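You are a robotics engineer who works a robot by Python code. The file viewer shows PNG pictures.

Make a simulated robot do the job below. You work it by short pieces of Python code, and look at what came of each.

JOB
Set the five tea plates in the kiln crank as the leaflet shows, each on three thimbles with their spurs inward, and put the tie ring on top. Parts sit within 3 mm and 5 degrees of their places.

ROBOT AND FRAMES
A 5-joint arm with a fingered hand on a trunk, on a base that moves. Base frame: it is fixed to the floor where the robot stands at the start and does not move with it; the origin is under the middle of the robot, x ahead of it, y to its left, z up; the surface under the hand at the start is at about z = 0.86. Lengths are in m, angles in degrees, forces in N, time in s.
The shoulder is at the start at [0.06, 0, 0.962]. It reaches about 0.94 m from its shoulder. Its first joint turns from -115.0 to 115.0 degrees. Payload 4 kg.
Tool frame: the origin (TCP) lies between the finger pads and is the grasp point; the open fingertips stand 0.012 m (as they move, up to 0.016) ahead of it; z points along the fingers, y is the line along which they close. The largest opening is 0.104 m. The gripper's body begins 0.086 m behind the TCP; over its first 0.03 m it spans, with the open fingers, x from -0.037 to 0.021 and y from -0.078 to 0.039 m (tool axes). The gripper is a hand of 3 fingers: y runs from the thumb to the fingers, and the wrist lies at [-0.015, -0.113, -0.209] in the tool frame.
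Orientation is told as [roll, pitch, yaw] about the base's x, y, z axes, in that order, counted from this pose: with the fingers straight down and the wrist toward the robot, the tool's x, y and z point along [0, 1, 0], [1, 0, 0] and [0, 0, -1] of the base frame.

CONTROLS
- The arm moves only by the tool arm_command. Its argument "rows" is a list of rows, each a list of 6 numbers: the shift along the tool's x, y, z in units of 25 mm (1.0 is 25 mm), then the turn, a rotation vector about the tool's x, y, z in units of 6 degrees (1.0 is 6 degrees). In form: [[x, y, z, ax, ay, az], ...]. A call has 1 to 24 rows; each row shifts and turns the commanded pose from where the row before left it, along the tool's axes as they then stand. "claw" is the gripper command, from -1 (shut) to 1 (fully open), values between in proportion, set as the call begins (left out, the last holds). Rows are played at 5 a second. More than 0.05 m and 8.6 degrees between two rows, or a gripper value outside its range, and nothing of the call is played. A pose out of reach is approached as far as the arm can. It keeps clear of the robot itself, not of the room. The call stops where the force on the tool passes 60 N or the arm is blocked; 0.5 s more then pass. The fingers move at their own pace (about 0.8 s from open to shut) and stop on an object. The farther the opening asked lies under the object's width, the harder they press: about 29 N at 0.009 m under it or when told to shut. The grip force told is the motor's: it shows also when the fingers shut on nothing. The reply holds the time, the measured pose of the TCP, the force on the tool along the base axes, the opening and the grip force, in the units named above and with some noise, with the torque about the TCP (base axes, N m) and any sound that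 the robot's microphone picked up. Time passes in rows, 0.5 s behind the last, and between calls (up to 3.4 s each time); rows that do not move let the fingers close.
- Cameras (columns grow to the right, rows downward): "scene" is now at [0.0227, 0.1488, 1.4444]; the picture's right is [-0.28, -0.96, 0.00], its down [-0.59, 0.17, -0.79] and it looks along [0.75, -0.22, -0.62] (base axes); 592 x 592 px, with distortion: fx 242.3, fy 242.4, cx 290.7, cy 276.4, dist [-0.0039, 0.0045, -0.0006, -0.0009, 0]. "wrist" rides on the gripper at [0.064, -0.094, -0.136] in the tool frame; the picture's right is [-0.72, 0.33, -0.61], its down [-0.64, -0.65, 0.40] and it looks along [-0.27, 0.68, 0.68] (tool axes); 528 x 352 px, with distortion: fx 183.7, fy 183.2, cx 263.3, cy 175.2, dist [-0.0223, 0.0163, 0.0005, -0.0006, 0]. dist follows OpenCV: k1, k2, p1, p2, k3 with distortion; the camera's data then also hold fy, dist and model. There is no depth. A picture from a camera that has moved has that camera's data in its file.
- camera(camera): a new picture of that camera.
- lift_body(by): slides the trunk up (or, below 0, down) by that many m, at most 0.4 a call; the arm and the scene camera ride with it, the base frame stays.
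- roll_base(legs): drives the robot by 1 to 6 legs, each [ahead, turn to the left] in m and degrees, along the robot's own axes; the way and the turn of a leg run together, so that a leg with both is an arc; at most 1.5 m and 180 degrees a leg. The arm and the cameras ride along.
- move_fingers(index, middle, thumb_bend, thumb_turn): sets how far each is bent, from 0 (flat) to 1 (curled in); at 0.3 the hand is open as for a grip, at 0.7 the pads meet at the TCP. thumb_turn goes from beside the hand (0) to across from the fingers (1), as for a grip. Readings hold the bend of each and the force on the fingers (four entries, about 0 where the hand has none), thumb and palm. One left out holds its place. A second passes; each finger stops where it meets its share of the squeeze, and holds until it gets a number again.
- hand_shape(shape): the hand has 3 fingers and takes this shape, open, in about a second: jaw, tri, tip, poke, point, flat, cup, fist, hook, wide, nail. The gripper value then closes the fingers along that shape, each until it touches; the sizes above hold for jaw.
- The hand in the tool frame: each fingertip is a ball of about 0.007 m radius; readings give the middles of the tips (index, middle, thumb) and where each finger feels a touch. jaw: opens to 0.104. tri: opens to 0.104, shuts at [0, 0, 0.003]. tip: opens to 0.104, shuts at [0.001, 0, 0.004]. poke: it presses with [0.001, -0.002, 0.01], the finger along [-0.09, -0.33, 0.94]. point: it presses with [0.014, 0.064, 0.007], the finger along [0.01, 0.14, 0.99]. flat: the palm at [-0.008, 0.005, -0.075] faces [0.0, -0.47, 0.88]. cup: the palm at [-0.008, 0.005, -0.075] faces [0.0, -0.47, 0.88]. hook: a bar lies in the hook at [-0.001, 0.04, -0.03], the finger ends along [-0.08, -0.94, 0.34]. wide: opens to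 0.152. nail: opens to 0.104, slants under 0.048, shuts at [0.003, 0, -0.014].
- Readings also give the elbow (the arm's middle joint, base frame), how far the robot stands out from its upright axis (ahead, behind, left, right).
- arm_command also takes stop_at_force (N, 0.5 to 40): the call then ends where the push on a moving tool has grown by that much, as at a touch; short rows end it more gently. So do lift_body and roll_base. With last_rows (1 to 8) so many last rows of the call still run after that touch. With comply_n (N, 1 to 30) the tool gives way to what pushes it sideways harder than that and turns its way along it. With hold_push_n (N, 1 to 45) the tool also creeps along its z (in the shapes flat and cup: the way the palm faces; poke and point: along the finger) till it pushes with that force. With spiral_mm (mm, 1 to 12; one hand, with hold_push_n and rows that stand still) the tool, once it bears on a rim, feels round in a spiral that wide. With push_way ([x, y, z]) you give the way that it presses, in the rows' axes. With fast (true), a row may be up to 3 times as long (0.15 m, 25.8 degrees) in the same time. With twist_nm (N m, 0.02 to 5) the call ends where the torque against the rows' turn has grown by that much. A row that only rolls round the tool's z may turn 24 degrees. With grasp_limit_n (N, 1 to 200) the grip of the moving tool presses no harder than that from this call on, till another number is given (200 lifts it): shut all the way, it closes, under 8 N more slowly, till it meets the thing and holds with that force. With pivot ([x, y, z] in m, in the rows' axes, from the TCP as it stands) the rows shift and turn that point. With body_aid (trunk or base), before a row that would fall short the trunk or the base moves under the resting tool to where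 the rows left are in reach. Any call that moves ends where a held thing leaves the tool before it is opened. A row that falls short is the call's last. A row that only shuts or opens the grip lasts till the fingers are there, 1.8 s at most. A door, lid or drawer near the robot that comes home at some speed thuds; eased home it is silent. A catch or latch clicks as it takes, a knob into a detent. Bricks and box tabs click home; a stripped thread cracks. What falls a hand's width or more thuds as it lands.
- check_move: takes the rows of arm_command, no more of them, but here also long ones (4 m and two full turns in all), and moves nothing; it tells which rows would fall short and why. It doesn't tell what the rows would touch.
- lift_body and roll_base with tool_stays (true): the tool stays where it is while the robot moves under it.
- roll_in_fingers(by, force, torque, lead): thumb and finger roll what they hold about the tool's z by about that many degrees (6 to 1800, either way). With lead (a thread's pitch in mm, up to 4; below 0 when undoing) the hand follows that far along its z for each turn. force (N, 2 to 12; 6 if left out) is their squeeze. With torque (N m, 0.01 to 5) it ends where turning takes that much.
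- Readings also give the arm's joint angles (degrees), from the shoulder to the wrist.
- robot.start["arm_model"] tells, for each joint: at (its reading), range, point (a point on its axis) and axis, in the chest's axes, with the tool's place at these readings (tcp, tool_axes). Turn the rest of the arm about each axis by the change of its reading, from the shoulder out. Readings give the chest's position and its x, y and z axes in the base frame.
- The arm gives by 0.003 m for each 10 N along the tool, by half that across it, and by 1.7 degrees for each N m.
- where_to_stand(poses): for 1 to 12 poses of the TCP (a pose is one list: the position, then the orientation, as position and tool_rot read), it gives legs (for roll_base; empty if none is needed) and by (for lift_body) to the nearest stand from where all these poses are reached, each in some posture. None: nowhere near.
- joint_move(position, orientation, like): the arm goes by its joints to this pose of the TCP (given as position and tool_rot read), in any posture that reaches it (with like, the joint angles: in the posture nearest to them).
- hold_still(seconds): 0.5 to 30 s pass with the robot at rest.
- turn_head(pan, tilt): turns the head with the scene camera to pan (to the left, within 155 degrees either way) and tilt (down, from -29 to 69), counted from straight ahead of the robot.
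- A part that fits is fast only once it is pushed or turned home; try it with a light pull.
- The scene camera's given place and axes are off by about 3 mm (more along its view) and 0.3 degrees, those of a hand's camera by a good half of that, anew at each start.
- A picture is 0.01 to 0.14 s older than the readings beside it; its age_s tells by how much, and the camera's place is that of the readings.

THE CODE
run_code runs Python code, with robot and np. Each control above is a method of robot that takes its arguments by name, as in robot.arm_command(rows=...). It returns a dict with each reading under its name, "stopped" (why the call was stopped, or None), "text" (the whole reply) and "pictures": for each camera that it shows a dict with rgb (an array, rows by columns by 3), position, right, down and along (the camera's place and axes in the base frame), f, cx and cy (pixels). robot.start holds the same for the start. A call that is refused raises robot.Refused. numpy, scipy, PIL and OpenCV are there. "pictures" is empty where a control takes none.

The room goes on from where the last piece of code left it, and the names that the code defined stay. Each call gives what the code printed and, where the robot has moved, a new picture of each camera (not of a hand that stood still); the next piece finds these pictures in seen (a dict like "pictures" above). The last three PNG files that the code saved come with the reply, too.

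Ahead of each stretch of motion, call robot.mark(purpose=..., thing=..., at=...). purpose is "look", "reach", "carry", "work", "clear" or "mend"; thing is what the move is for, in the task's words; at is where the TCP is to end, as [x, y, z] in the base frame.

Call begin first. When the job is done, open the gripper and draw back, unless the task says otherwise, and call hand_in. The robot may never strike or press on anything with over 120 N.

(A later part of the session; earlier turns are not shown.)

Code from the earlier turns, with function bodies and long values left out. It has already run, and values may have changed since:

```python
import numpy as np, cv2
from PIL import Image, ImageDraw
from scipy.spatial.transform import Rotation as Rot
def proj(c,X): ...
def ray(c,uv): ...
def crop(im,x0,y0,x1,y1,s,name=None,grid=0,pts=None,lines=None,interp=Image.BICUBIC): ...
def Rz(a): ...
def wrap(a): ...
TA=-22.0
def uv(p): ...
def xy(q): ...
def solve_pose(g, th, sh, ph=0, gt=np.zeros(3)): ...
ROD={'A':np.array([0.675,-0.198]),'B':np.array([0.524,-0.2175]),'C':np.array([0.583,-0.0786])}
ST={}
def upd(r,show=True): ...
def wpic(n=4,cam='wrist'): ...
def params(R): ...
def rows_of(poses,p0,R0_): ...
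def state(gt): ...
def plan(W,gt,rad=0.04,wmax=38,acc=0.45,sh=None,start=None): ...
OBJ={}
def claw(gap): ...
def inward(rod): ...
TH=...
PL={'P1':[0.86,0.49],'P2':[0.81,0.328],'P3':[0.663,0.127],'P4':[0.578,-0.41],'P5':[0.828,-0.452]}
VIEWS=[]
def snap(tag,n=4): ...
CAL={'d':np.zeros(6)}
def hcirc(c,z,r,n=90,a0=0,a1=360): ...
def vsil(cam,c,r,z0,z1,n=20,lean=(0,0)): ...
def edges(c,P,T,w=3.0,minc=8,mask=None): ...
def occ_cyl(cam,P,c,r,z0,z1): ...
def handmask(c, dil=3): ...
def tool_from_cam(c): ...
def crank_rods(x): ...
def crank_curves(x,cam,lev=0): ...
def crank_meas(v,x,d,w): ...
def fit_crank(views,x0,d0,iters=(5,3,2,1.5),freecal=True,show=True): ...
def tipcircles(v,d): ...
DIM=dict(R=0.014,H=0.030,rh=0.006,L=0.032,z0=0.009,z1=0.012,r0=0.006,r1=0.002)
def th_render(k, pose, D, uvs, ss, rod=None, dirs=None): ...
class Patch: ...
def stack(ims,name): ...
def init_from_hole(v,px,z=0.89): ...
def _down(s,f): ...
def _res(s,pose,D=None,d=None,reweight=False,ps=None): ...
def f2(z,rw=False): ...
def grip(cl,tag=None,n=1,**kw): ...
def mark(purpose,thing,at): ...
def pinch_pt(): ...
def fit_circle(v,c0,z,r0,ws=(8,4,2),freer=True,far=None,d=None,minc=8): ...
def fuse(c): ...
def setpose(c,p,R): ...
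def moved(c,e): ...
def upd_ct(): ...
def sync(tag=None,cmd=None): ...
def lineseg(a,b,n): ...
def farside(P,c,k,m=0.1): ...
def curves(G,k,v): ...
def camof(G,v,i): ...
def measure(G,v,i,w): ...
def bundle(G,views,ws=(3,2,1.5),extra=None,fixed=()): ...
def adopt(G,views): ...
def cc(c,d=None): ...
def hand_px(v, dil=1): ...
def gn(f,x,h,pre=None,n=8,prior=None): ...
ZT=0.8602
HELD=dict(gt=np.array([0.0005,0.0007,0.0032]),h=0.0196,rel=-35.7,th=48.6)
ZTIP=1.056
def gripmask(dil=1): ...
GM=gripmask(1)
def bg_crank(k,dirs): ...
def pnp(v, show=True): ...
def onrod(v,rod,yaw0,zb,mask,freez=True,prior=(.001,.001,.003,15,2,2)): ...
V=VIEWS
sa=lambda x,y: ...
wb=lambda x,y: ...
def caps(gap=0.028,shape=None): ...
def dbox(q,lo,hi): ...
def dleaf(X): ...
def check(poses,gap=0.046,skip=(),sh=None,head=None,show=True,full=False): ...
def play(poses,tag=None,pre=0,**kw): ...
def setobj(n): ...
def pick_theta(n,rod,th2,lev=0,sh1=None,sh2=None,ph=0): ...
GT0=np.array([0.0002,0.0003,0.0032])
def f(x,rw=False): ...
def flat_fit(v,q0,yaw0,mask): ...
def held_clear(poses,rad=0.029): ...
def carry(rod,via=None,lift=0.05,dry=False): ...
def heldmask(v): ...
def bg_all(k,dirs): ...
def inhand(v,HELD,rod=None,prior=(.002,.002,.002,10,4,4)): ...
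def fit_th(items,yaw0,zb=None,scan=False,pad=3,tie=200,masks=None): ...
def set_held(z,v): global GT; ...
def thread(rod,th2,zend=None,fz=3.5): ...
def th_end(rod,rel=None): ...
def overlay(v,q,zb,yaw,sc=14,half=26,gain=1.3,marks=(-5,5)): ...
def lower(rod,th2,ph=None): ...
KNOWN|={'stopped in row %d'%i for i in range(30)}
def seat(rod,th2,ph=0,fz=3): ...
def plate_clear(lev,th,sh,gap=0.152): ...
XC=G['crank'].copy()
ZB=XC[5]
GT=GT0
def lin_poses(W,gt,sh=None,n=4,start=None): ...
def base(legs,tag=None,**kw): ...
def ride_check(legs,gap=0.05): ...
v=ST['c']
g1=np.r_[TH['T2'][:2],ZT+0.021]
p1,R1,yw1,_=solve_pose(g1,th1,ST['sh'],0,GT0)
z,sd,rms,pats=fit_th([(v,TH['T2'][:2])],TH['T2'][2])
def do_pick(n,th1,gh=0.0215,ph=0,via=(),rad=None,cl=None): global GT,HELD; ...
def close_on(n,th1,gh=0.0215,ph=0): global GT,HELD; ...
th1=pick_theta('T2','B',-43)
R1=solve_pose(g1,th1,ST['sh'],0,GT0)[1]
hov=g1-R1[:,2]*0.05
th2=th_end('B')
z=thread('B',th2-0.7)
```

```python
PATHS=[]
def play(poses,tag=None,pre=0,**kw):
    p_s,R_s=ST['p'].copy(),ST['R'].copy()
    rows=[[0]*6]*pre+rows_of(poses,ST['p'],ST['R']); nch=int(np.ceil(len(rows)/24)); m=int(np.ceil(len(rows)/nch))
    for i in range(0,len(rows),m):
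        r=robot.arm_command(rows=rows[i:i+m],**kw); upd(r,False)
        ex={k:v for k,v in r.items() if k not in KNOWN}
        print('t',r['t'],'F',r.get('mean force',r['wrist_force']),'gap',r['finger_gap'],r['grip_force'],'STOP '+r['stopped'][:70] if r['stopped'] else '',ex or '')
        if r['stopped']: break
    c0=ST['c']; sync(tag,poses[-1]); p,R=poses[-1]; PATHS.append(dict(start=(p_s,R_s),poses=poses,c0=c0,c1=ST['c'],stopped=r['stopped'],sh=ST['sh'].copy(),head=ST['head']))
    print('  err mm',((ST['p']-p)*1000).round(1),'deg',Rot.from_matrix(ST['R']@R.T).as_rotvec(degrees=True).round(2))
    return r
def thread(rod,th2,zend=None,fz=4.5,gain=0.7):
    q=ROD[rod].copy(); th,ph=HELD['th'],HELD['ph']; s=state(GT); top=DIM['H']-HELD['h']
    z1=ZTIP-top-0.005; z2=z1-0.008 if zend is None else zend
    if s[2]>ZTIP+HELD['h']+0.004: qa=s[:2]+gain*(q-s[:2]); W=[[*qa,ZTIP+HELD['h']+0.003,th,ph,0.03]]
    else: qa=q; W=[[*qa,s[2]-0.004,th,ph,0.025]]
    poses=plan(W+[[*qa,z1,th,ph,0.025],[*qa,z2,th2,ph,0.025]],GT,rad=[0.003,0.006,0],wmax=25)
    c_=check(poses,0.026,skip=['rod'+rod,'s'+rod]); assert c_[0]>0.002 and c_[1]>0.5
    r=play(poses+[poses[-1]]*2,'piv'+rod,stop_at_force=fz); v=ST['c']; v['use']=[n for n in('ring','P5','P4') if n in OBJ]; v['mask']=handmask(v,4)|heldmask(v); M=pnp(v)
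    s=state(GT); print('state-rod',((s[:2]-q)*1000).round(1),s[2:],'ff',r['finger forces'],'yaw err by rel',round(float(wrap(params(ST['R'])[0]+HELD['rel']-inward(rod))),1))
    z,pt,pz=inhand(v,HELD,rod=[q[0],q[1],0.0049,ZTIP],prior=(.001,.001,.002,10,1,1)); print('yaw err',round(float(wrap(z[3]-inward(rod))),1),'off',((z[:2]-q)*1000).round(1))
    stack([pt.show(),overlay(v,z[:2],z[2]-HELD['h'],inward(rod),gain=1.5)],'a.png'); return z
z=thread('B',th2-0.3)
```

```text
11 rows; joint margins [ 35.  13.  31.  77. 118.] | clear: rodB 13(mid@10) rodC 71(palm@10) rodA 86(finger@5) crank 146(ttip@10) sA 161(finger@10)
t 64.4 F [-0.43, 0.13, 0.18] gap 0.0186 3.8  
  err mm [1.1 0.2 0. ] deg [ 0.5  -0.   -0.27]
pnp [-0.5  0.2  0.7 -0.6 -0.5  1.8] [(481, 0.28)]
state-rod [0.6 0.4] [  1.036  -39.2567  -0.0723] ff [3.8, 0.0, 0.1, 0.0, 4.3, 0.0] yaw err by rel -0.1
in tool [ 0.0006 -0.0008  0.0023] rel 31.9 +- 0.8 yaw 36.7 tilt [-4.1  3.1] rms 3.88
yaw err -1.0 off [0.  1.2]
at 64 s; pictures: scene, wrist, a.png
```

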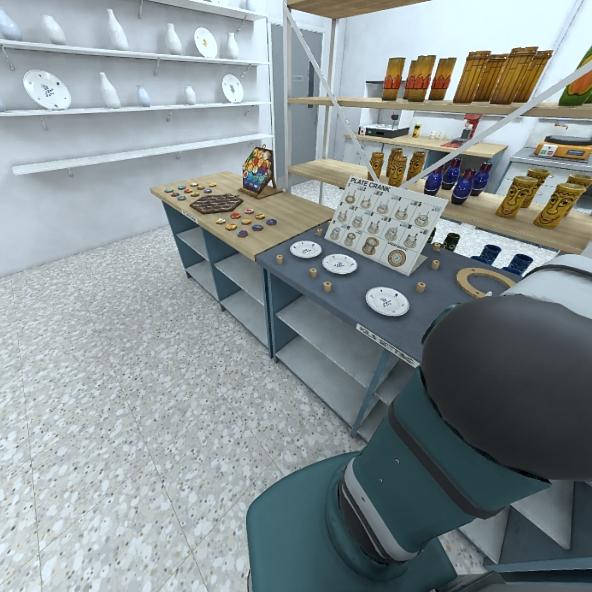

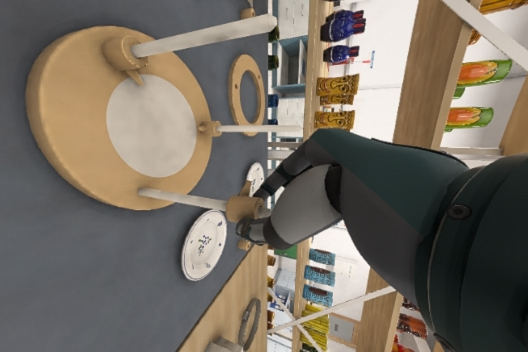

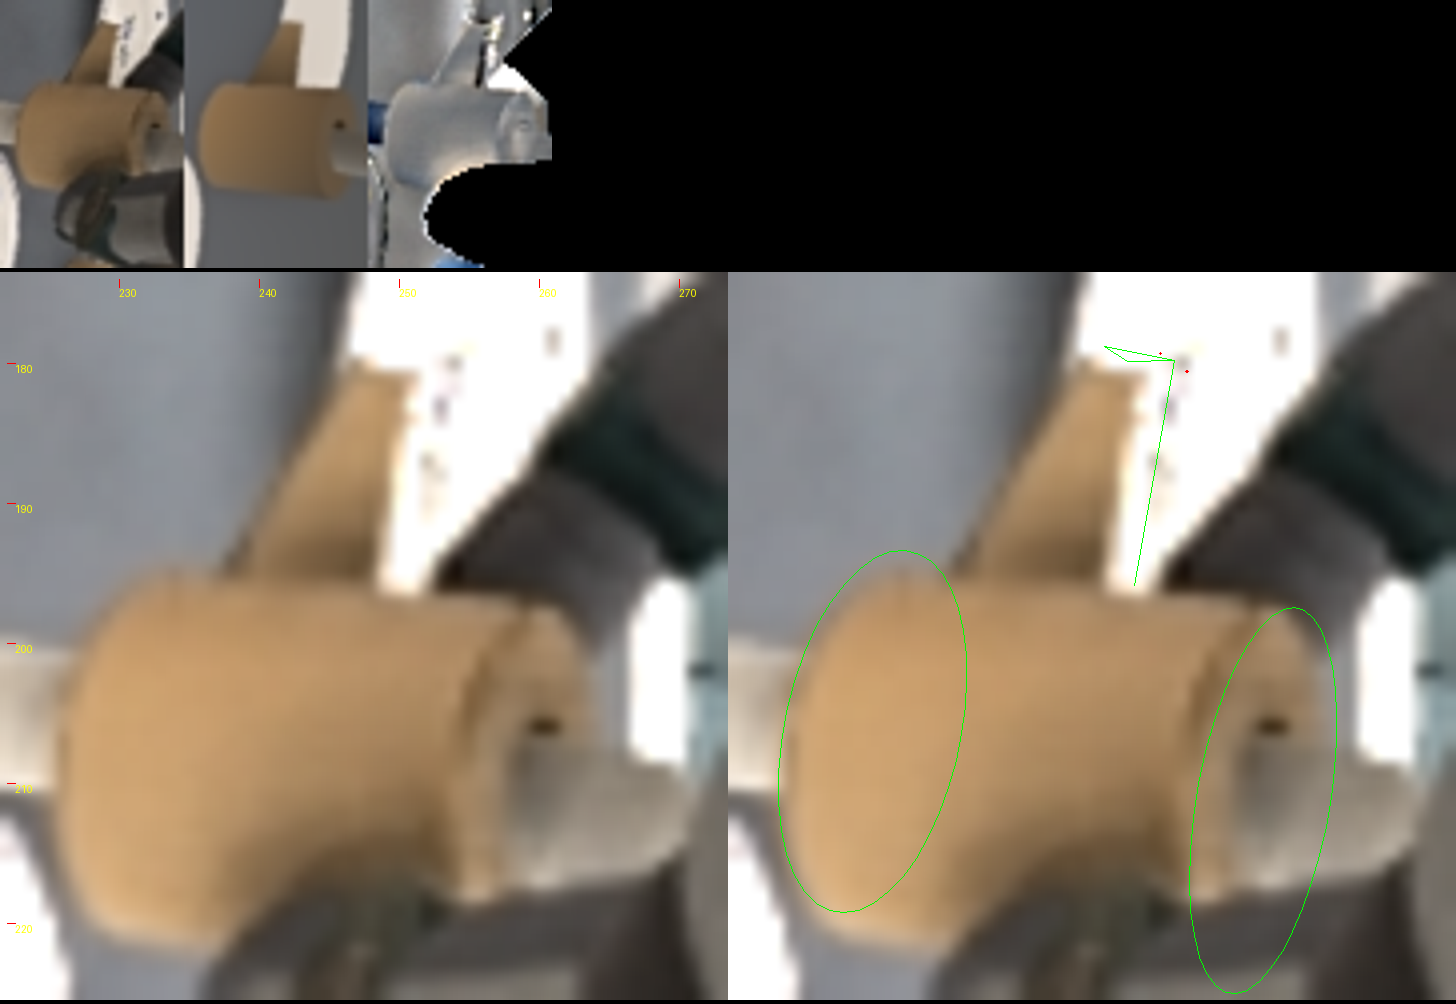

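```python
def lower(rod,th2,ph=None):
    q=ROD[rod]; ph=HELD['ph'] if ph is None else ph; s=state(GT); zs=ZB+0.03*ST.get('lev',0)+HELD['h']; zl=zs+0.006
    if s[2]>zl+0.012:
        W=[[q[0],q[1],max(zl+0.004,s[2]-0.04),th2,ph,0.06],[q[0],q[1],zl,th2,ph,0.09]] if s[2]>zl+0.03 else [[q[0],q[1],zl,th2,ph,0.05]]
        poses=plan(W,GT,rad=0.01,wmax=22); c_=check(poses,0.026,skip=['rod'+rod,'s'+rod]); assert c_[0]>0.002
        r=play(poses)
    return seat(rod,th2,ph)
z=lower('B',-40.3)
```

```text
9 rows; joint margins [ 37.  13.  19.  99. 117.] | clear: rodB 6(mid@1) crank 20(ttip@8) table 42(ttip@8) rodC 61(palm@4) sC 70(finger@8)
t 66.6 F [0.9, 1.0, 0.2] gap 0.0187 4.2  
  err mm [-0.1 -1.   1.7] deg [-0.27  0.26  0.2 ]
t 68.1 F [-0.9, -0.2, 0.0] gap 0.0186 3.9 STOP stopped in row 5: the force on the tool changed by as much as was aske 
  err mm [-0.2 -0.7  4.5] deg [-0.21 -0.16  0.14]
pnp [-0.2  0.7 -0.3  1.2  0.3  0.8] [(255, 0.26)]
seat: state-rod [-0.4 -0. ] z-zs mm -0.8 [-40.4586  -0.1288] yaw err by rel 0.6
B off mm [1.7 0.7] zb 0.8829 yaw err 38.5 +- 1.1 tilt [-1.1  0.5] rms 4.05
at 68 s; pictures: scene, wrist, a.png
```

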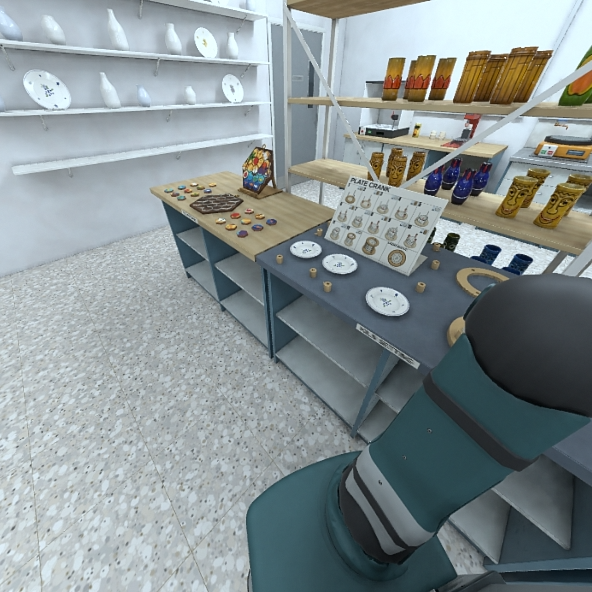

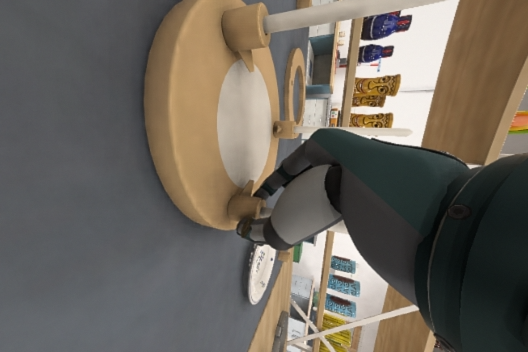

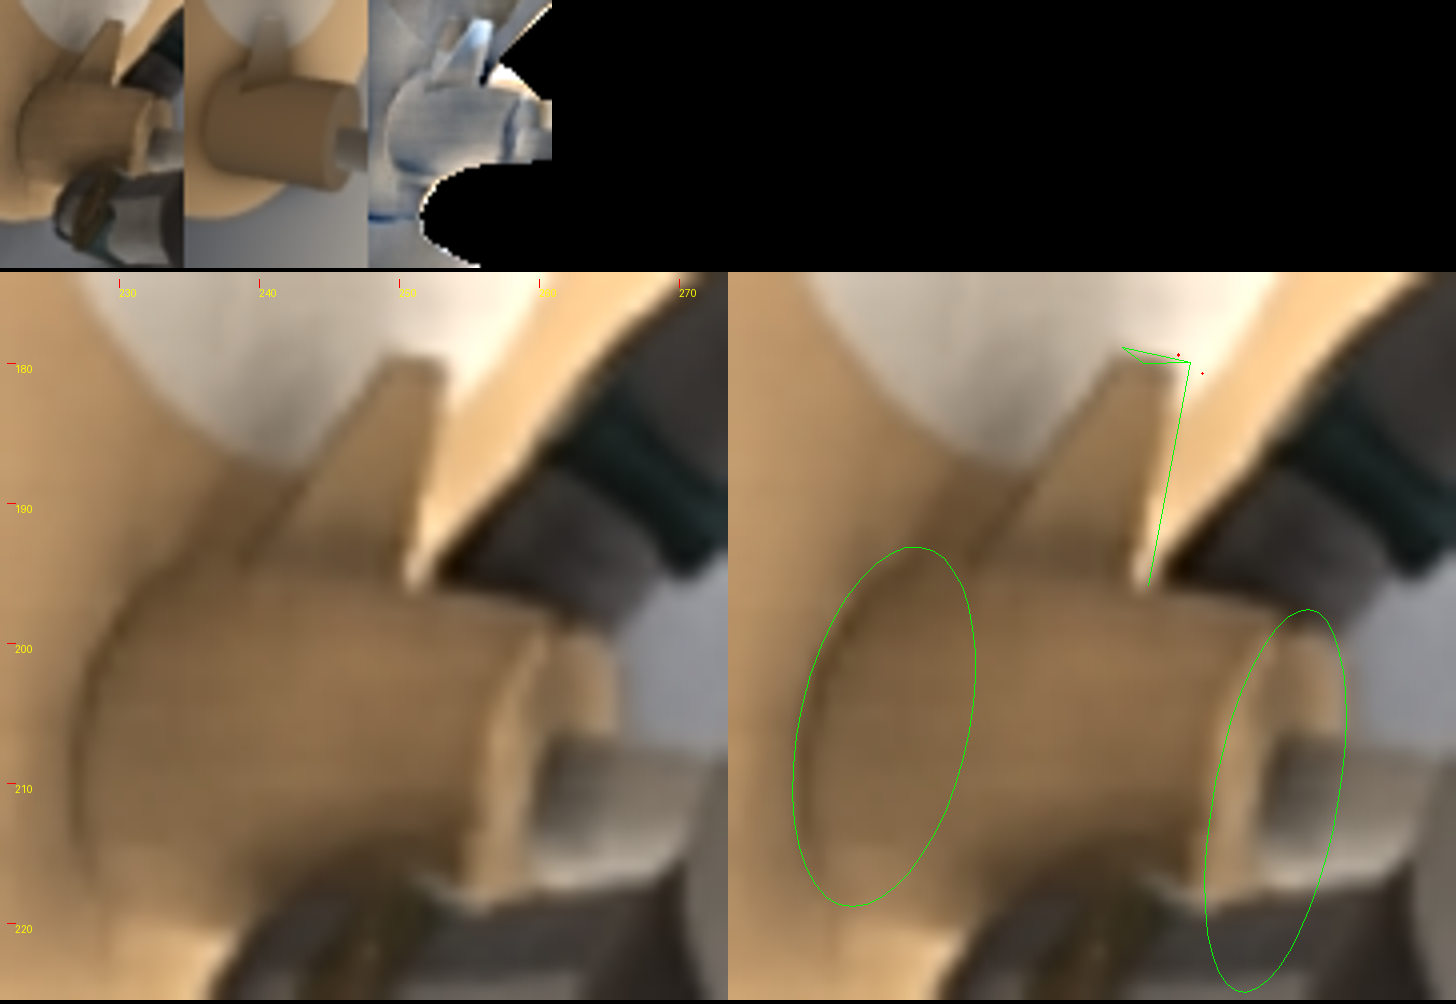

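```python
GT=GT0; s=state(GT); zt=ST['R'][:,2]; OBJ['sB']=(ROD['B'],0.014,ZB+0.03); ST['lev']=1
def vis(p,R,X):
    c=setpose(dict(VIEWS[0]),p,R); u=proj(cc(c),X); return u.round()
w1=s[:3]-zt*0.045
stop=np.r_[xy([0.60,-0.125]),1.0]
W=[[*w1,s[3],0,0.12],[*xy([0.50,-0.055]),0.985,-22,0,0.2],[*stop,12,0,0.22]]
poses=plan(W,GT,rad=[0.02,0.05,0]); c_=check(poses,0.05,skip=['sB']); check(poses[1:],0.05)
print(vis(*poses[-1],[np.r_[ROD[k],0.9] for k in 'ABC']+[np.r_[PL['P4'],0.875]]))
ST['shape']='wide'; check(poses[-1:],0.152); ST['shape']='tip'
```

```text
15 rows; joint margins [ 21.  13.  17.  81. 117.] | clear: rodB -7(finger@4) crank 20(ftip@0) table 42(ttip@0) rodC 43(palm@1) sC 66(finger@0)
14 rows; joint margins [ 21.  13.  17.  81. 117.] | clear: rodB -7(finger@3) sB 21(ftip@0) crank 38(ttip@0) rodC 43(palm@0) table 60(ttip@0)
[[    8.   189.]
 [  110.   305.]
 [-1520.  1035.]
 [  228.   187.]]
1 rows; joint margins [ 21.  32.  52.  82. 153.] | clear: rodB 56(ttip@0) sB 109(ttip@0) P4 128(ftip@0) crank 133(ttip@0) table 145(ftip@0)
at 68 s; pictures: none, as the robot has not moved
```

```python
w1=s[:3]-zt*0.028
stop=np.r_[xy([0.61,-0.135]),0.99]
W=[[*w1,s[3],0,0.12],[*xy([0.485,0.0]),0.955,-30,0,0.2],[*xy([0.50,-0.11]),0.98,-5,0,0.24],[*stop,14,0,0.22]]
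poses=plan(W,GT,rad=[0.015,0.04,0.06,0]); c_=check(poses,0.05,skip=['sB']); check(poses[1:],0.05)
print(vis(*poses[-1],[np.r_[ROD[k],0.9] for k in 'ABC']+[np.r_[PL['P4'],0.875]]))
if c_[0]>0.008:
    mark('clear','thimble',w1)
    r=robot.arm_command(rows=[[0]*6],claw=claw(0.05)); upd(r); sync('relB0')
    mark('reach','tea plate',np.r_[PL['P4'],0.865]); r=play(poses)
    r=upd(robot.hand_shape(shape='wide')); ST['shape']='wide'; v=sync('preP4'); print(r['text'])
    v['use']=['P4','P5','ring']; M=pnp(v)
    stack([overlay(v,ROD['B'],ZB,inward('B'),gain=1.3,half=36,sc=10),overlay(v,ROD['A'],ZB,inward('A'),gain=1.3,half=36,sc=10)],'a.png')
```

```text
15 rows; joint margins [ 20.   9.  15.  84. 117.] | clear: rodB 12(mid@0) crank 20(ftip@0) table 42(ttip@0) rodC 48(palm@1) sC 66(finger@0)
14 rows; joint margins [ 20.   9.  15.  84. 119.] | clear: rodB 13(finger@4) sB 16(ftip@0) crank 39(ftip@0) rodC 48(palm@0) table 60(ttip@0)
[[  -28.   213.]
 [   99.   334.]
 [-4368.  2824.]
 [  225.   191.]]
t 69.4 stop None p [0.5252, -0.2189, 0.9066] [-40.6, -0.1, 5.5] F [-0.2, 0.6, -0.1] [-0.02, -0.01, -0.01] gap 0.0501 0.1
t 72.9 F [0.9, 0.6, -0.4] gap 0.0501 0.0  
  err mm [-1.6 -0.6 -1.1] deg [ 0.13 -0.01 -0.28]
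t 73.8 stop None p [0.5124, -0.3546, 0.9921] [14.1, 0.0, -69.0] F [0.2, -0.2, -0.1] [0.01, -0.02, -0.01] gap 0.1498 0.1
t: 73.8
position: [0.5124, -0.3546, 0.9921]
tool_rot: [14.1, 0.0, -69.0]
wrist_force: [0.2, -0.2, -0.1]
ft_torque: [0.01, -0.02, -0.01]
finger_gap: 0.1498
grip_force: 0.1
shape: wide
bend: [0.15, 0.17, 0.0, 1.0]
finger forces: [0.0, 0.0, 0.1, 0.0, 0.1, 0.1]
fingertips: [[0.0058, 0.0811, -0.0139], [-0.0114, 0.0816, -0.0121], [-0.0012, -0.0824, -0.0134]]
joint angles: [91.0, 15.5, 0.0, 94.7, 0.0, 30.6, 22.6]
elbow: [0.1951, -0.0027, 1.2798]
trunk travel left (down, up): [-0.475, 0.515]
robot x, y, heading: [0.0651, 0.0551, 40.1]
stands out: [0.286, 0.286, 0.326, 0.689]
chest position: [0.0673, 0.0579, 0.9617]
chest axes: [[0.767, 0.6417, 0.0], [-0.6417, 0.767, 0.0001], [0.0, -0.0001, 1.0]]
head pan, tilt: [-16.3, 38.2]
pnp [ 0.3 -0.6 -0.5  1.6  0.   1.1] [(293, 0.39)]
at 74 s; pictures: scene, wrist, a.png
```

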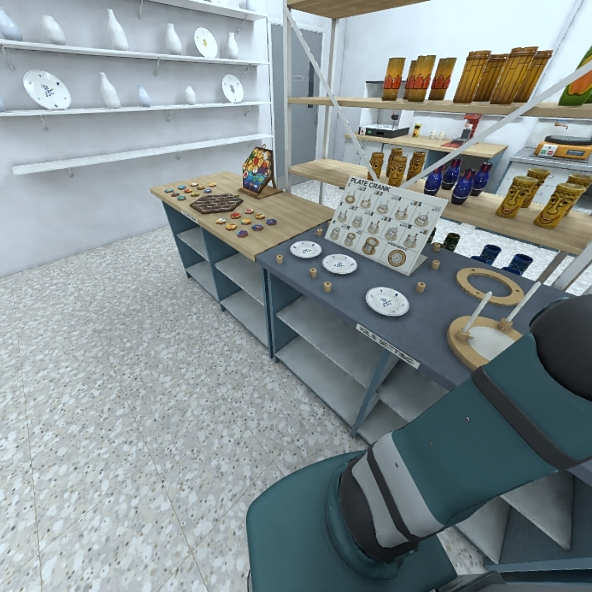

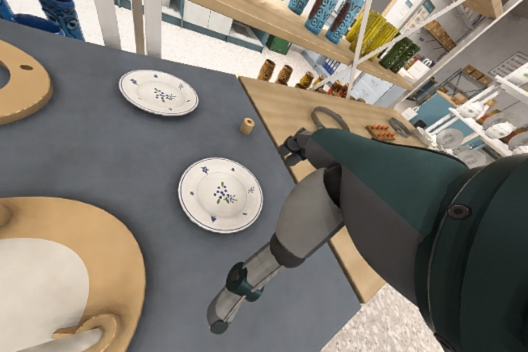

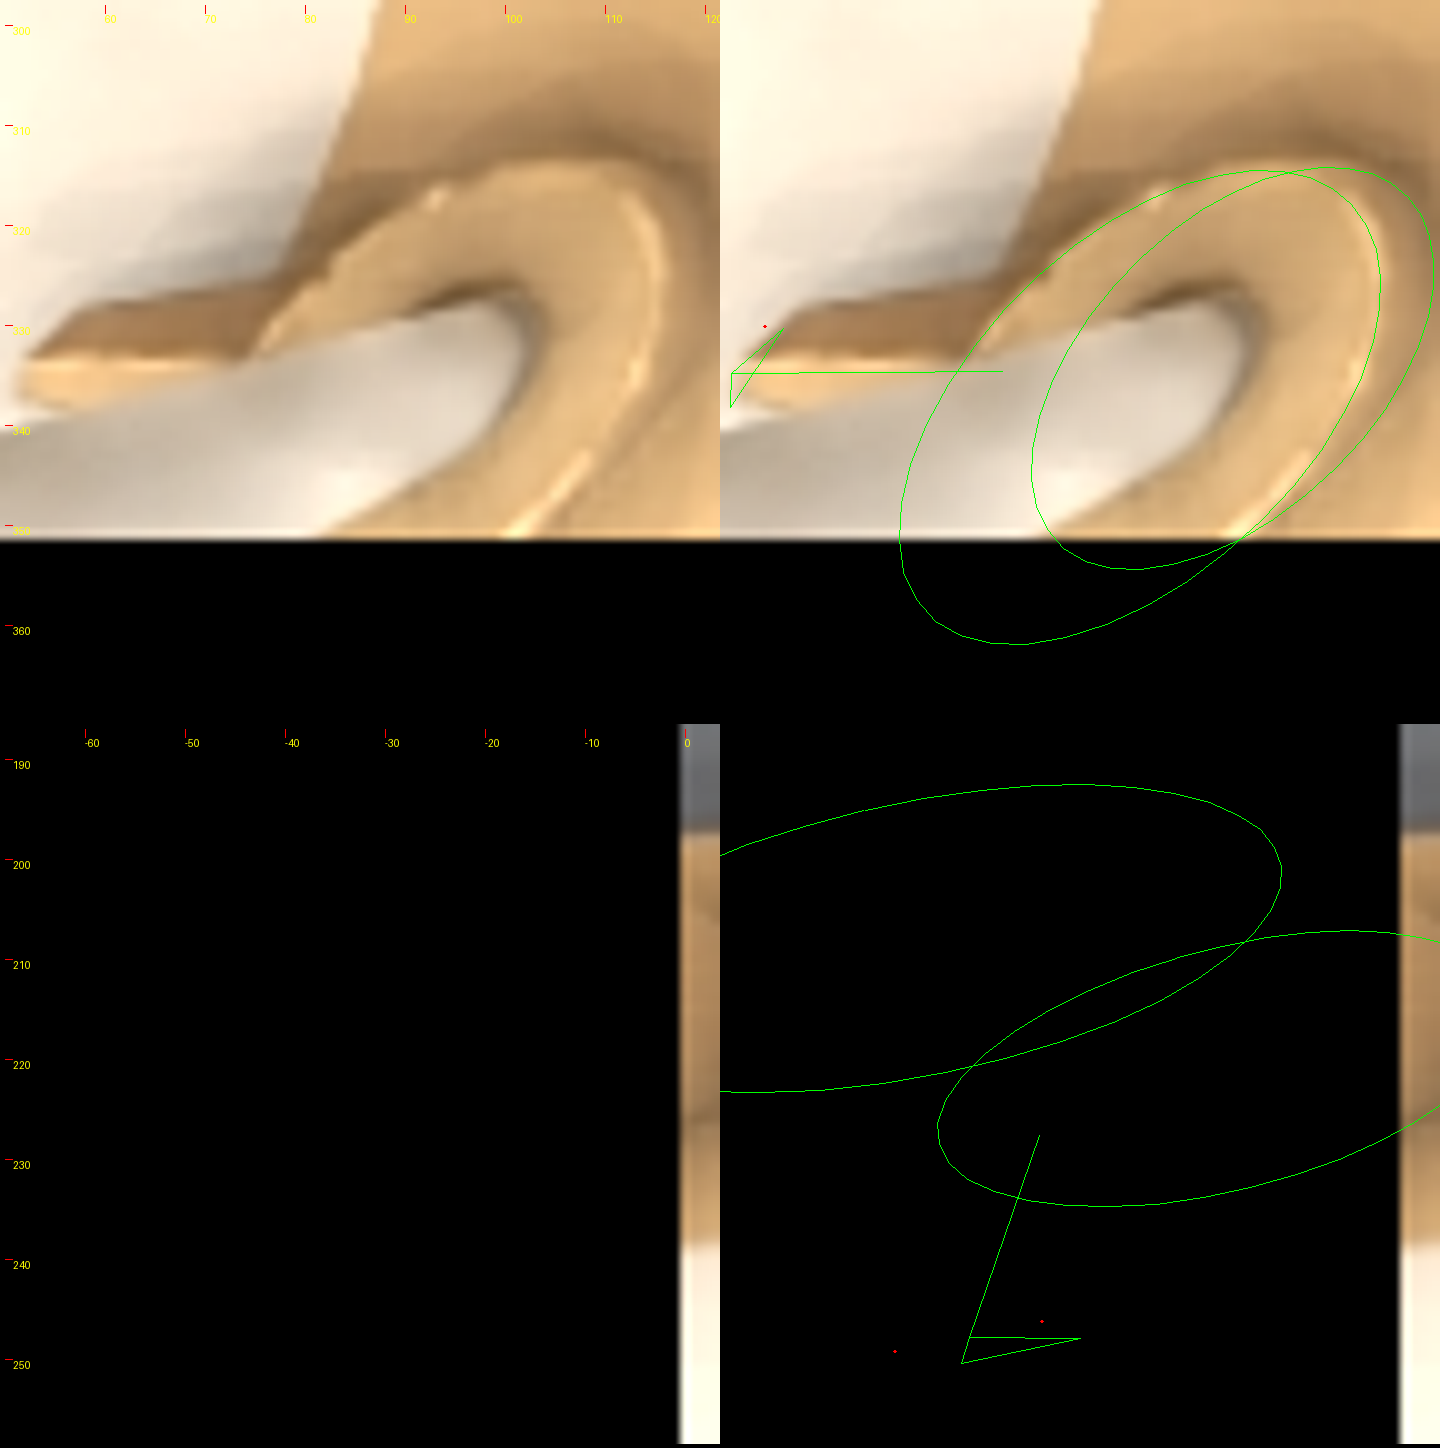

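```python
k=cc(v); p_,R_=tool_from_cam(v)
def on_toolx(px,x=0.0):
    d=ray(k,px)@R_; o=R_.T@(k['position']-p_); return o+d*((x-o[0])/d[:,0])[:,None]
crop(v['rgb']*1.4,195,115,345,345,5,'a.png',grid=10,lines=tipcircles(v,CAL['d']))
print(on_toolx([(219,322),(245,282),(287,250),(330,185)]))
for w in(v,VIEWS[9],V[0]): print(w['tag'],fit_circle(w,PL['P4'],0.8753,0.0704,ws=(3,2,1.5)))
crop(VIEWS[2]['rgb'],165,115,275,185,10,'b.png',grid=10)
w=[w for w in VIEWS if w['tag']=='relB0'][0]; crop(w['rgb'],235,225,295,320,10,'c.png',grid=10)
```

```text
[[-0.     -0.087  -0.02  ]
 [ 0.     -0.0662 -0.0309]
 [ 0.     -0.0499 -0.0603]
 [ 0.     -0.0117 -0.0835]]
preP4 (array([ 0.5763, -0.4112,  0.0703]), np.float64(0.10258368891035463), np.int64(120))
hovT3 (array([ 0.576 , -0.4111,  0.0703]), np.float64(0.16725048063253528), np.int64(120))
start (array([ 0.576 , -0.4115,  0.0709]), np.float64(0.05624031887655723), np.int64(55))
at 74 s; pictures: a.png, b.png, c.png
```

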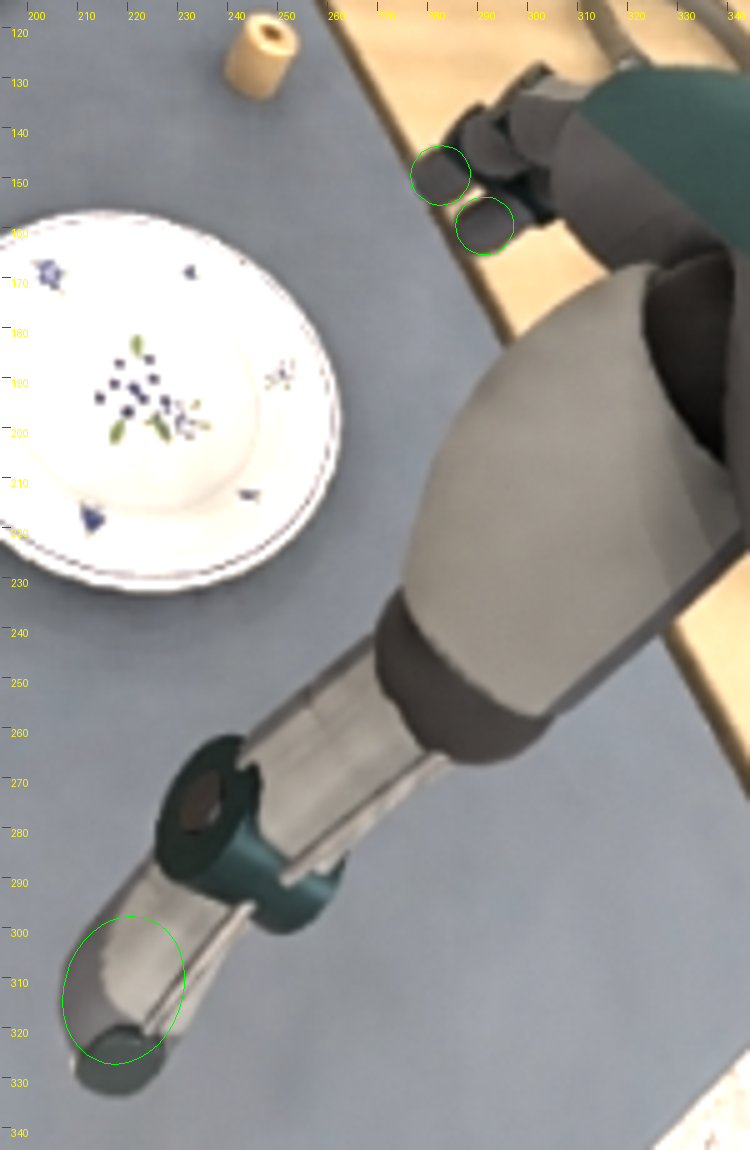

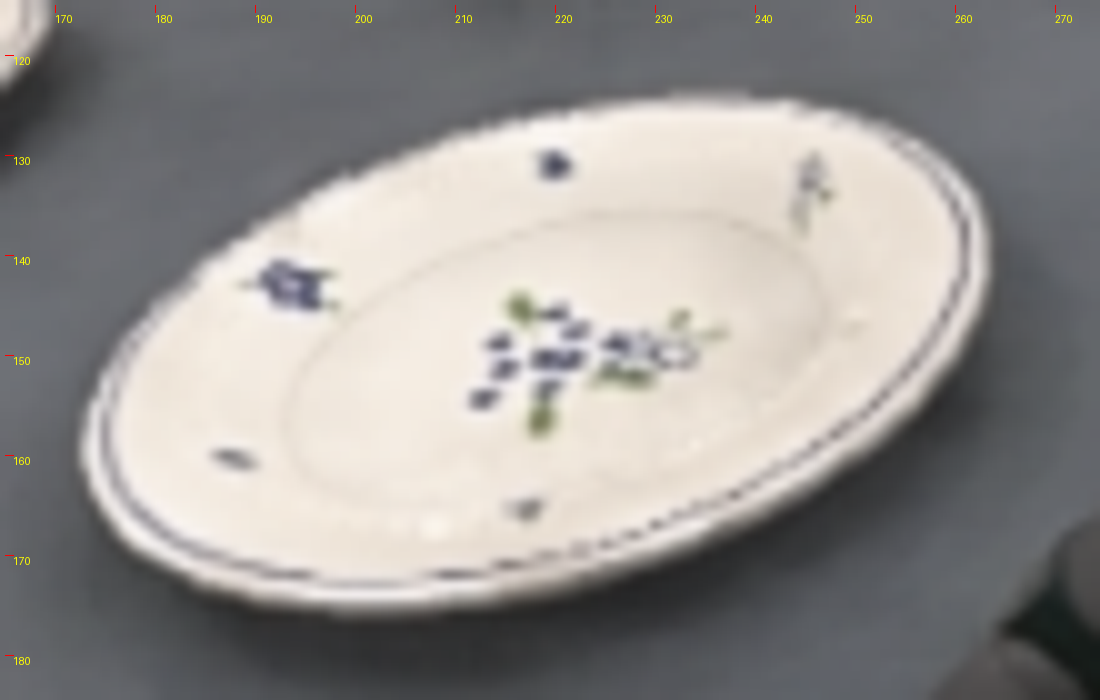

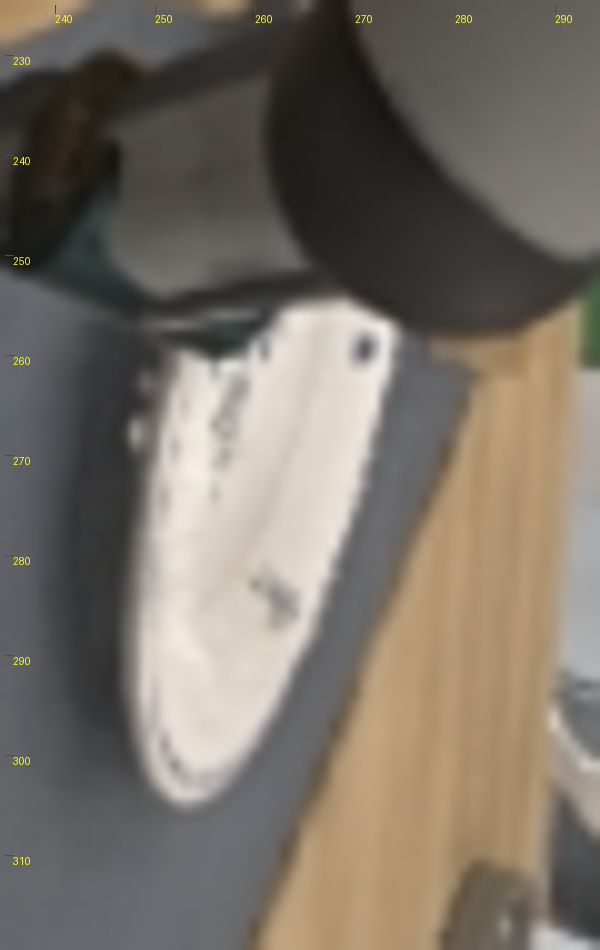

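```python
def plate_gt(th,tips,yc=0.002,low=0.0095,zr=0.0151):
    t=np.radians(th); H=np.array([np.cos(t),0,np.sin(t)]); U=np.array([np.sin(t),0,-np.cos(t)]); tips=np.array(tips)
    h=((tips[0]+tips[1])@H/2+tips[2]@H)/2; u=(tips@U).min()-low+zr
    return h*H+u*U+np.array([0,yc,0])
WIDE=np.array(ST['r']['fingertips']); ZR=0.8753; THP=15
GP=plate_gt(THP,WIDE); print(GP)
for th in(13,15,17,19):
    gp=plate_gt(th,WIDE); check([solve_pose(np.r_[XC[:2],ZB+0.021+dz],th,ST['sh'],0,gp)[:2] for dz in(0,0.03,0.06,0.1,0.14)],0.15)
g=np.r_[PL['P4'],ZR]
poses=plan([[*(g+[0,0,0.055]),THP,0,0.2],[*(g+[0,0,0.022]),THP,0,0.08]],GP,rad=0.025); check(poses,0.15,skip=['P4'])
r=play(poses,'hovP4'); v=ST['c']; v['use']=['P4','P5']; pnp(v)
x,e,n=fit_circle(v,PL['P4'],ZR,0.0704,ws=(3,2,1.5)); s=state(GP); print(x,e,n,s,'off y,h mm',Rz(-params(ST['R'])[0])[:2,:2]@(x[:2]-s[:2])*1000)
```

```text
[-0.0015  0.002  -0.0152]
5 rows; joint margins [ 41.  23.  32.  81. 151.] | clear: sA 7(ftip@0) crank 8(ftip@0) rodC 10(cam@0) rodA 16(ftip@0) sC 26(ttip@0)
5 rows; joint margins [ 41.  23.  32.  82. 148.] | clear: crank 8(ftip@0) rodC 9(cam@0) sA 11(ftip@0) rodA 20(ftip@0) sC 23(ttip@0)
5 rows; joint margins [ 41.  23.  31.  83. 145.] | clear: crank 8(ftip@0) rodC 9(cam@0) sA 14(ftip@0) sC 19(ttip@0) rodB 23(palm@0)
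5 rows; joint margins [ 40.  22.  30.  84. 142.] | clear: crank 8(ftip@0) rodC 8(cam@0) sC 16(ttip@0) sA 17(ftip@0) rodB 20(palm@0)
7 rows; joint margins [ 21.  35.  53.  85. 148.] | clear: table 24(ftip@6) rodB 52(fore@6) crank 54(ttip@6) T4 77(ftip@6) sB 81(ttip@2)
t 75.6 F [0.3, -0.7, 0.5] gap 0.152 0.1  
  err mm [-0.5  0.4 -1.3] deg [0.11 0.17 0.06]
pnp [-0.2  0.6 -0.1 -0.6  0.4  1.8] [(153, 0.55)]
[ 0.5762 -0.4111  0.0702] 0.1244705590859144 70 [ 0.5753 -0.4103  0.8959 14.8469  0.148 ] off y,h mm [1.0813 0.4798]
at 76 s; pictures: scene, wrist
```

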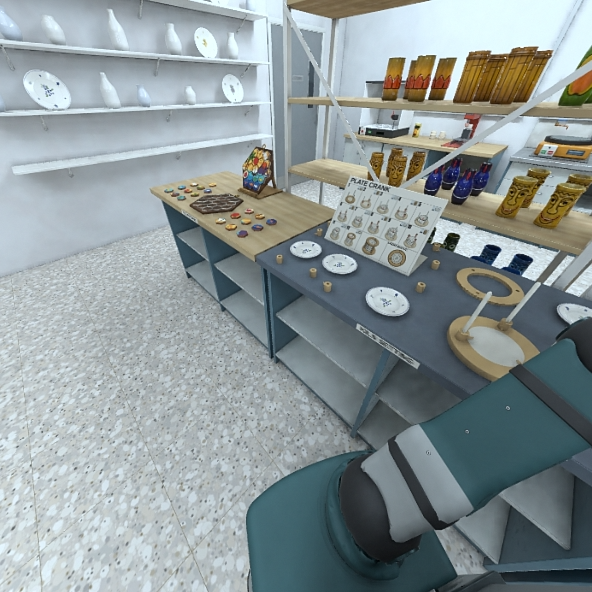

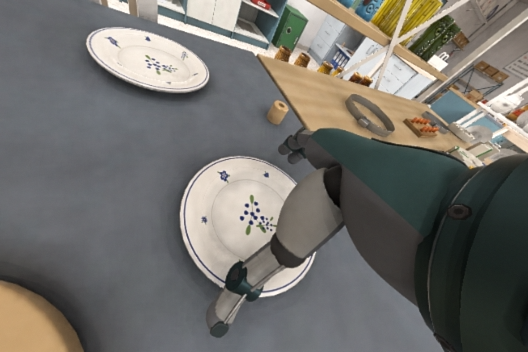

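```python
WIDE=np.array(ST['r']['fingertips']); print(WIDE); THP=16; GP=plate_gt(THP,WIDE)
poses=plan([[*x[:2],ZR+0.012,THP,0,0.025],[*x[:2],ZR,THP,0,0.02]],GP,rad=0.004)
r=play(poses+[poses[-1]]*2,'atP4',stop_at_force=3); v=ST['c']; v['use']=['P4','P5']; pnp(v)
x,e,n=fit_circle(v,PL['P4'],ZR,0.0704,ws=(3,2,1.5)); s=state(GP); print(x,e,n,s,'off y,h mm',Rz(-params(ST['R'])[0])[:2,:2]@(x[:2]-s[:2])*1000)
print(r['finger forces'],r.get('touch'),[(ST['p']+ST['R']@t)[2]-ZT for t in r['fingertips']])
crop(v['rgb']*1.1,180,120,360,350,5,'a.png',lines=tipcircles(v,CAL['d']))
```

```text
[[ 0.0058  0.0822 -0.0143]
 [-0.011   0.0831 -0.013 ]
 [-0.0004 -0.083  -0.0148]]
t 77.4 F [-0.54, -0.28, 0.01] gap 0.152 0.2  
  err mm [0.9 0.7 1.4] deg [0.18 0.13 0.03]
pnp [ 0.1  0.1 -0.  -0.5  0.6  2.2] [(160, 0.61)]
[ 0.576  -0.4111  0.0703] 0.09471247572734608 74 [ 0.5772 -0.4103  0.8766 15.8927  0.2017] off y,h mm [ 0.3531 -1.4559]
[0.0, 0.0, 0.0, 0.0, 0.0, 0.1] None [np.float64(0.016408829923049373), np.float64(0.010554929896556486), np.float64(0.015773548978048835)]
at 77 s; pictures: scene, wrist, a.png
```

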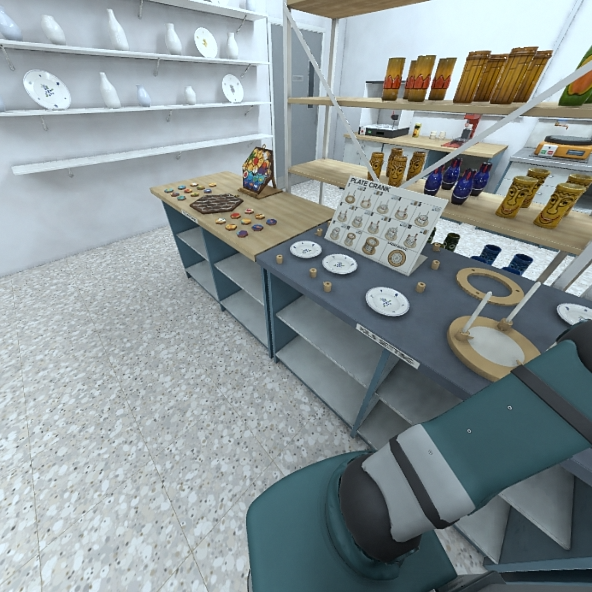

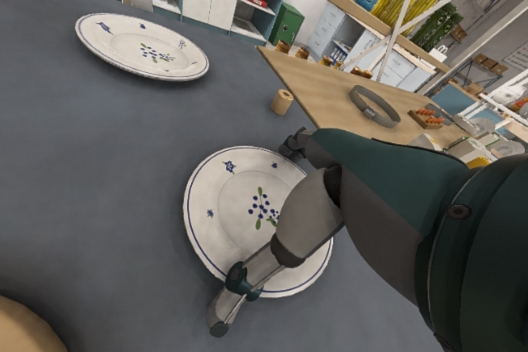

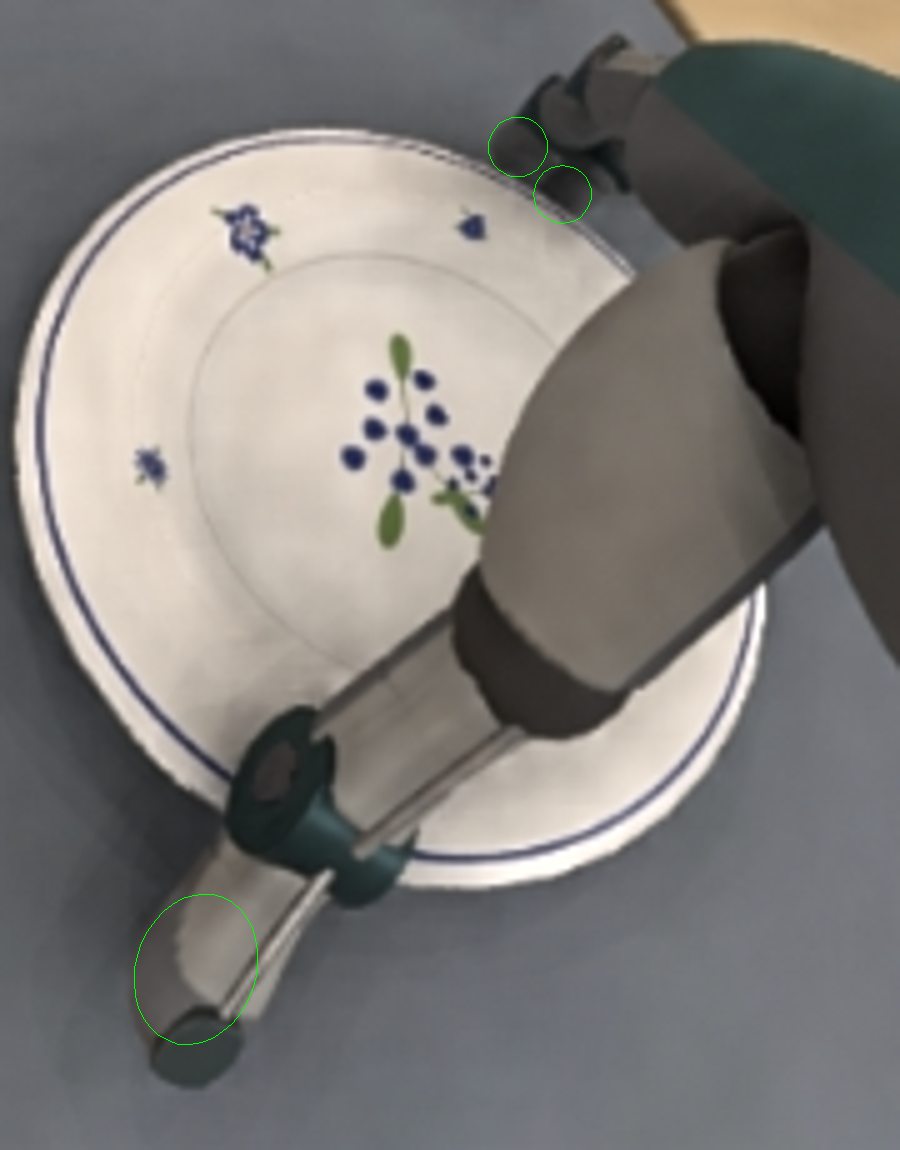

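```python
poses=[solve_pose(np.r_[x[:2],ZR-0.0003],THP,ST['sh'],0,GP)[:2]]
r=play(poses+poses*4,'gripP4',claw=-1,grasp_limit_n=14); v=ST['c']; v['use']=['P5']; pnp(v)
def touch_report(r):
    tips=np.array(r['fingertips']); print('ff',r['finger forces'],'bend',r['bend'],'gap',r['finger_gap'])
    for t,c in zip(tips,r.get('touch') or []):
        if c is None or isinstance(c,str): print(t,'-'); continue
        print(t,np.array(c),'tip z',round((ST['p']+ST['R']@t)[2]-ZT,4),'touch z',round((ST['p']+ST['R']@np.array(c))[2]-ZT,4))
touch_report(r)
x2,e,n=fit_circle(v,PL['P4'],ZR,0.0704,ws=(5,3,2,1.5)); print(x2,e,n,ST['R'].T@(np.r_[x2[:2],ZR]-ST['p']))
crop(v['rgb']*1.1,180,120,360,350,5,'a.png',lines=tipcircles(v,CAL['d']))
```

```text
t 78.9 F [0.16, -0.65, 5.21] gap 0.1443 0.1  
  err mm [-2.6 -4.8  3.5] deg [-1.18 -0.77 -0.11]
pnp [-0.6  1.1 -0.3 -0.8  0.   1.4] [(100, 0.57)]
ff [0.1, 7.0, 0.1, 0.1, 0.1, 0.0] bend [0.18, 0.2, 0.0, 1.0] gap 0.1443
[ 0.0058  0.0781 -0.0101] -
[-0.0096  0.0764 -0.005 ] [-0.0123  0.0797  0.0024] tip z 0.007 touch z -0.0008
[ 0.0005 -0.0836 -0.0139] -
[ 0.5754 -0.4126  0.0705] 0.1053002839746631 73 [ 0.0013  0.0012 -0.0122]
at 79 s; pictures: scene, wrist, a.png
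```

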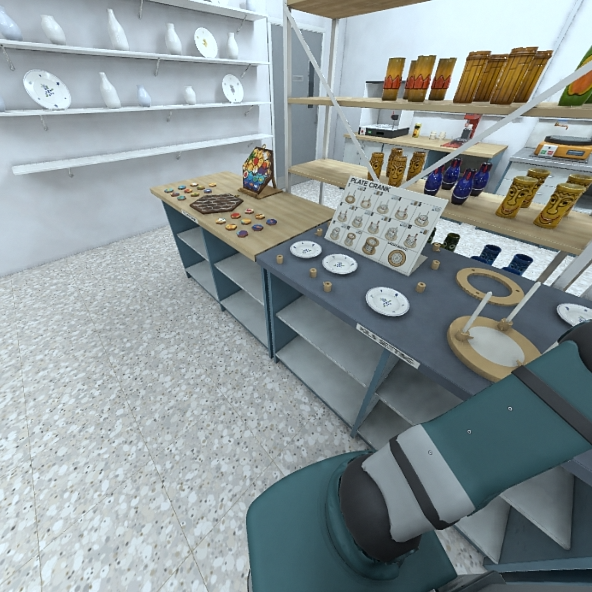

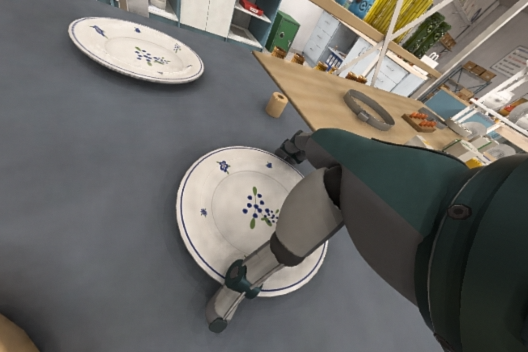

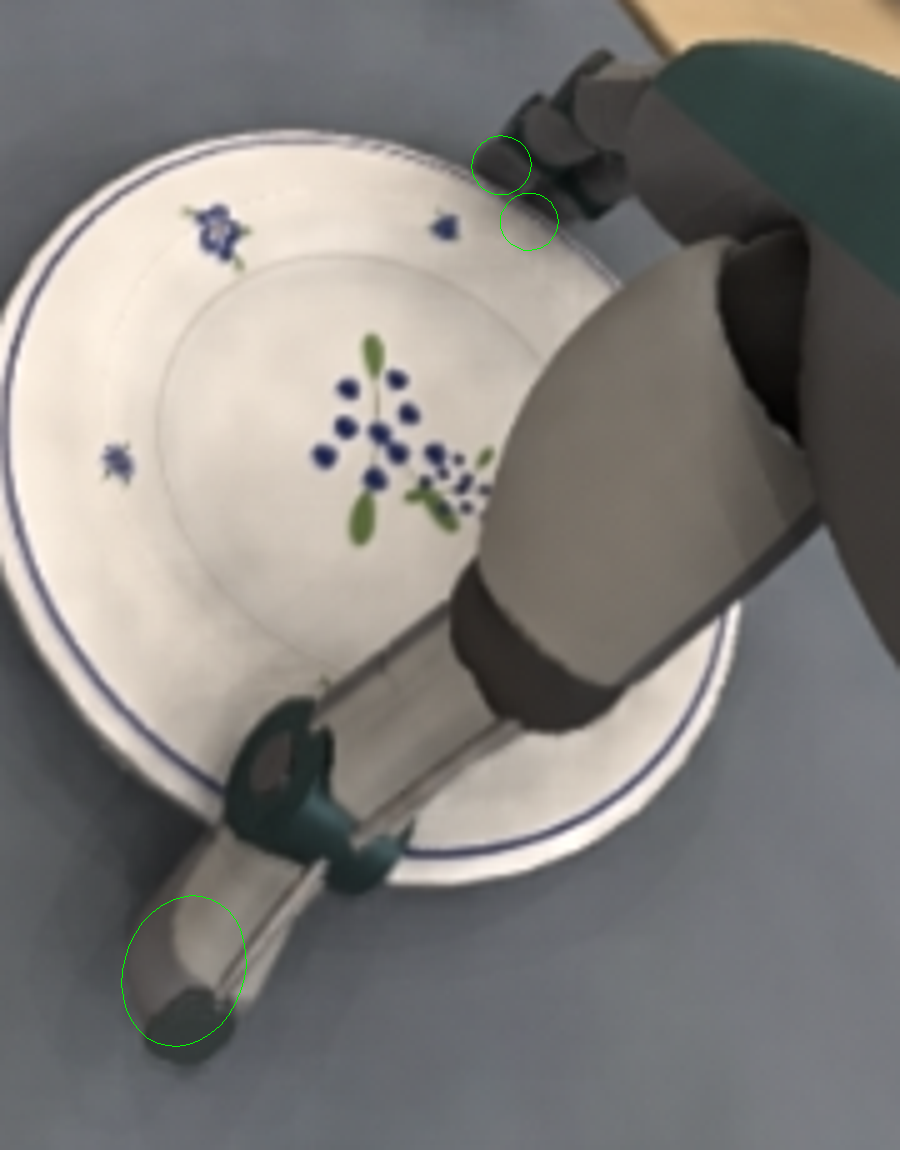

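```python
print(r['text']); c=wpic(2)
I=[np.array(crop(w['rgb']*1.4,195,120,345,345,4,grid=10)) for w in(VIEWS[-2],VIEWS[-1],c)]
Image.fromarray(np.hstack(I)).save('a.png'); print(c['position'],VIEWS[-1]['raw']['position'])
```

```text
t: 78.9
position: [0.5784, -0.413, 0.8641]
tool_rot: [16.4, -1.4, -69.9]
wrist_force: [0.8, -1.9, 6.3]
mean force: [0.16, -0.65, 5.21]
ft_torque: [-0.56, -0.08, 0.05]
finger_gap: 0.1443
grip_force: 0.1
shape: wide
bend: [0.18, 0.2, 0.0, 1.0]
finger forces: [0.1, 7.0, 0.1, 0.1, 0.1, 0.0]
fingertips: [[0.0058, 0.0781, -0.0101], [-0.0096, 0.0764, -0.005], [0.0005, -0.0836, -0.0139]]
touch: [-, [-0.0123, 0.0797, 0.0024], -]
joint angles: [89.9, 36.3, 0.0, 85.7, 0.0, 16.8, 25.1]
elbow: [0.2623, -0.0787, 1.2119]
joints allow a turn about the tool's z of: [0.0, 0.0]
trunk travel left (down, up): [-0.475, 0.515]
robot x, y, heading: [0.0651, 0.055, 40.1]
stands out: [0.286, 0.286, 0.326, 0.772]
chest position: [0.067, 0.0581, 0.9618]
chest axes: [[0.767, 0.6416, 0.0001], [-0.6416, 0.767, -0.0004], [-0.0004, 0.0002, 1.0]]
head pan, tilt: [-16.3, 38.2]
[ 0.5654 -0.3122  1.0091] [ 0.5654 -0.3122  1.0091]
at 79 s; pictures: a.png
```

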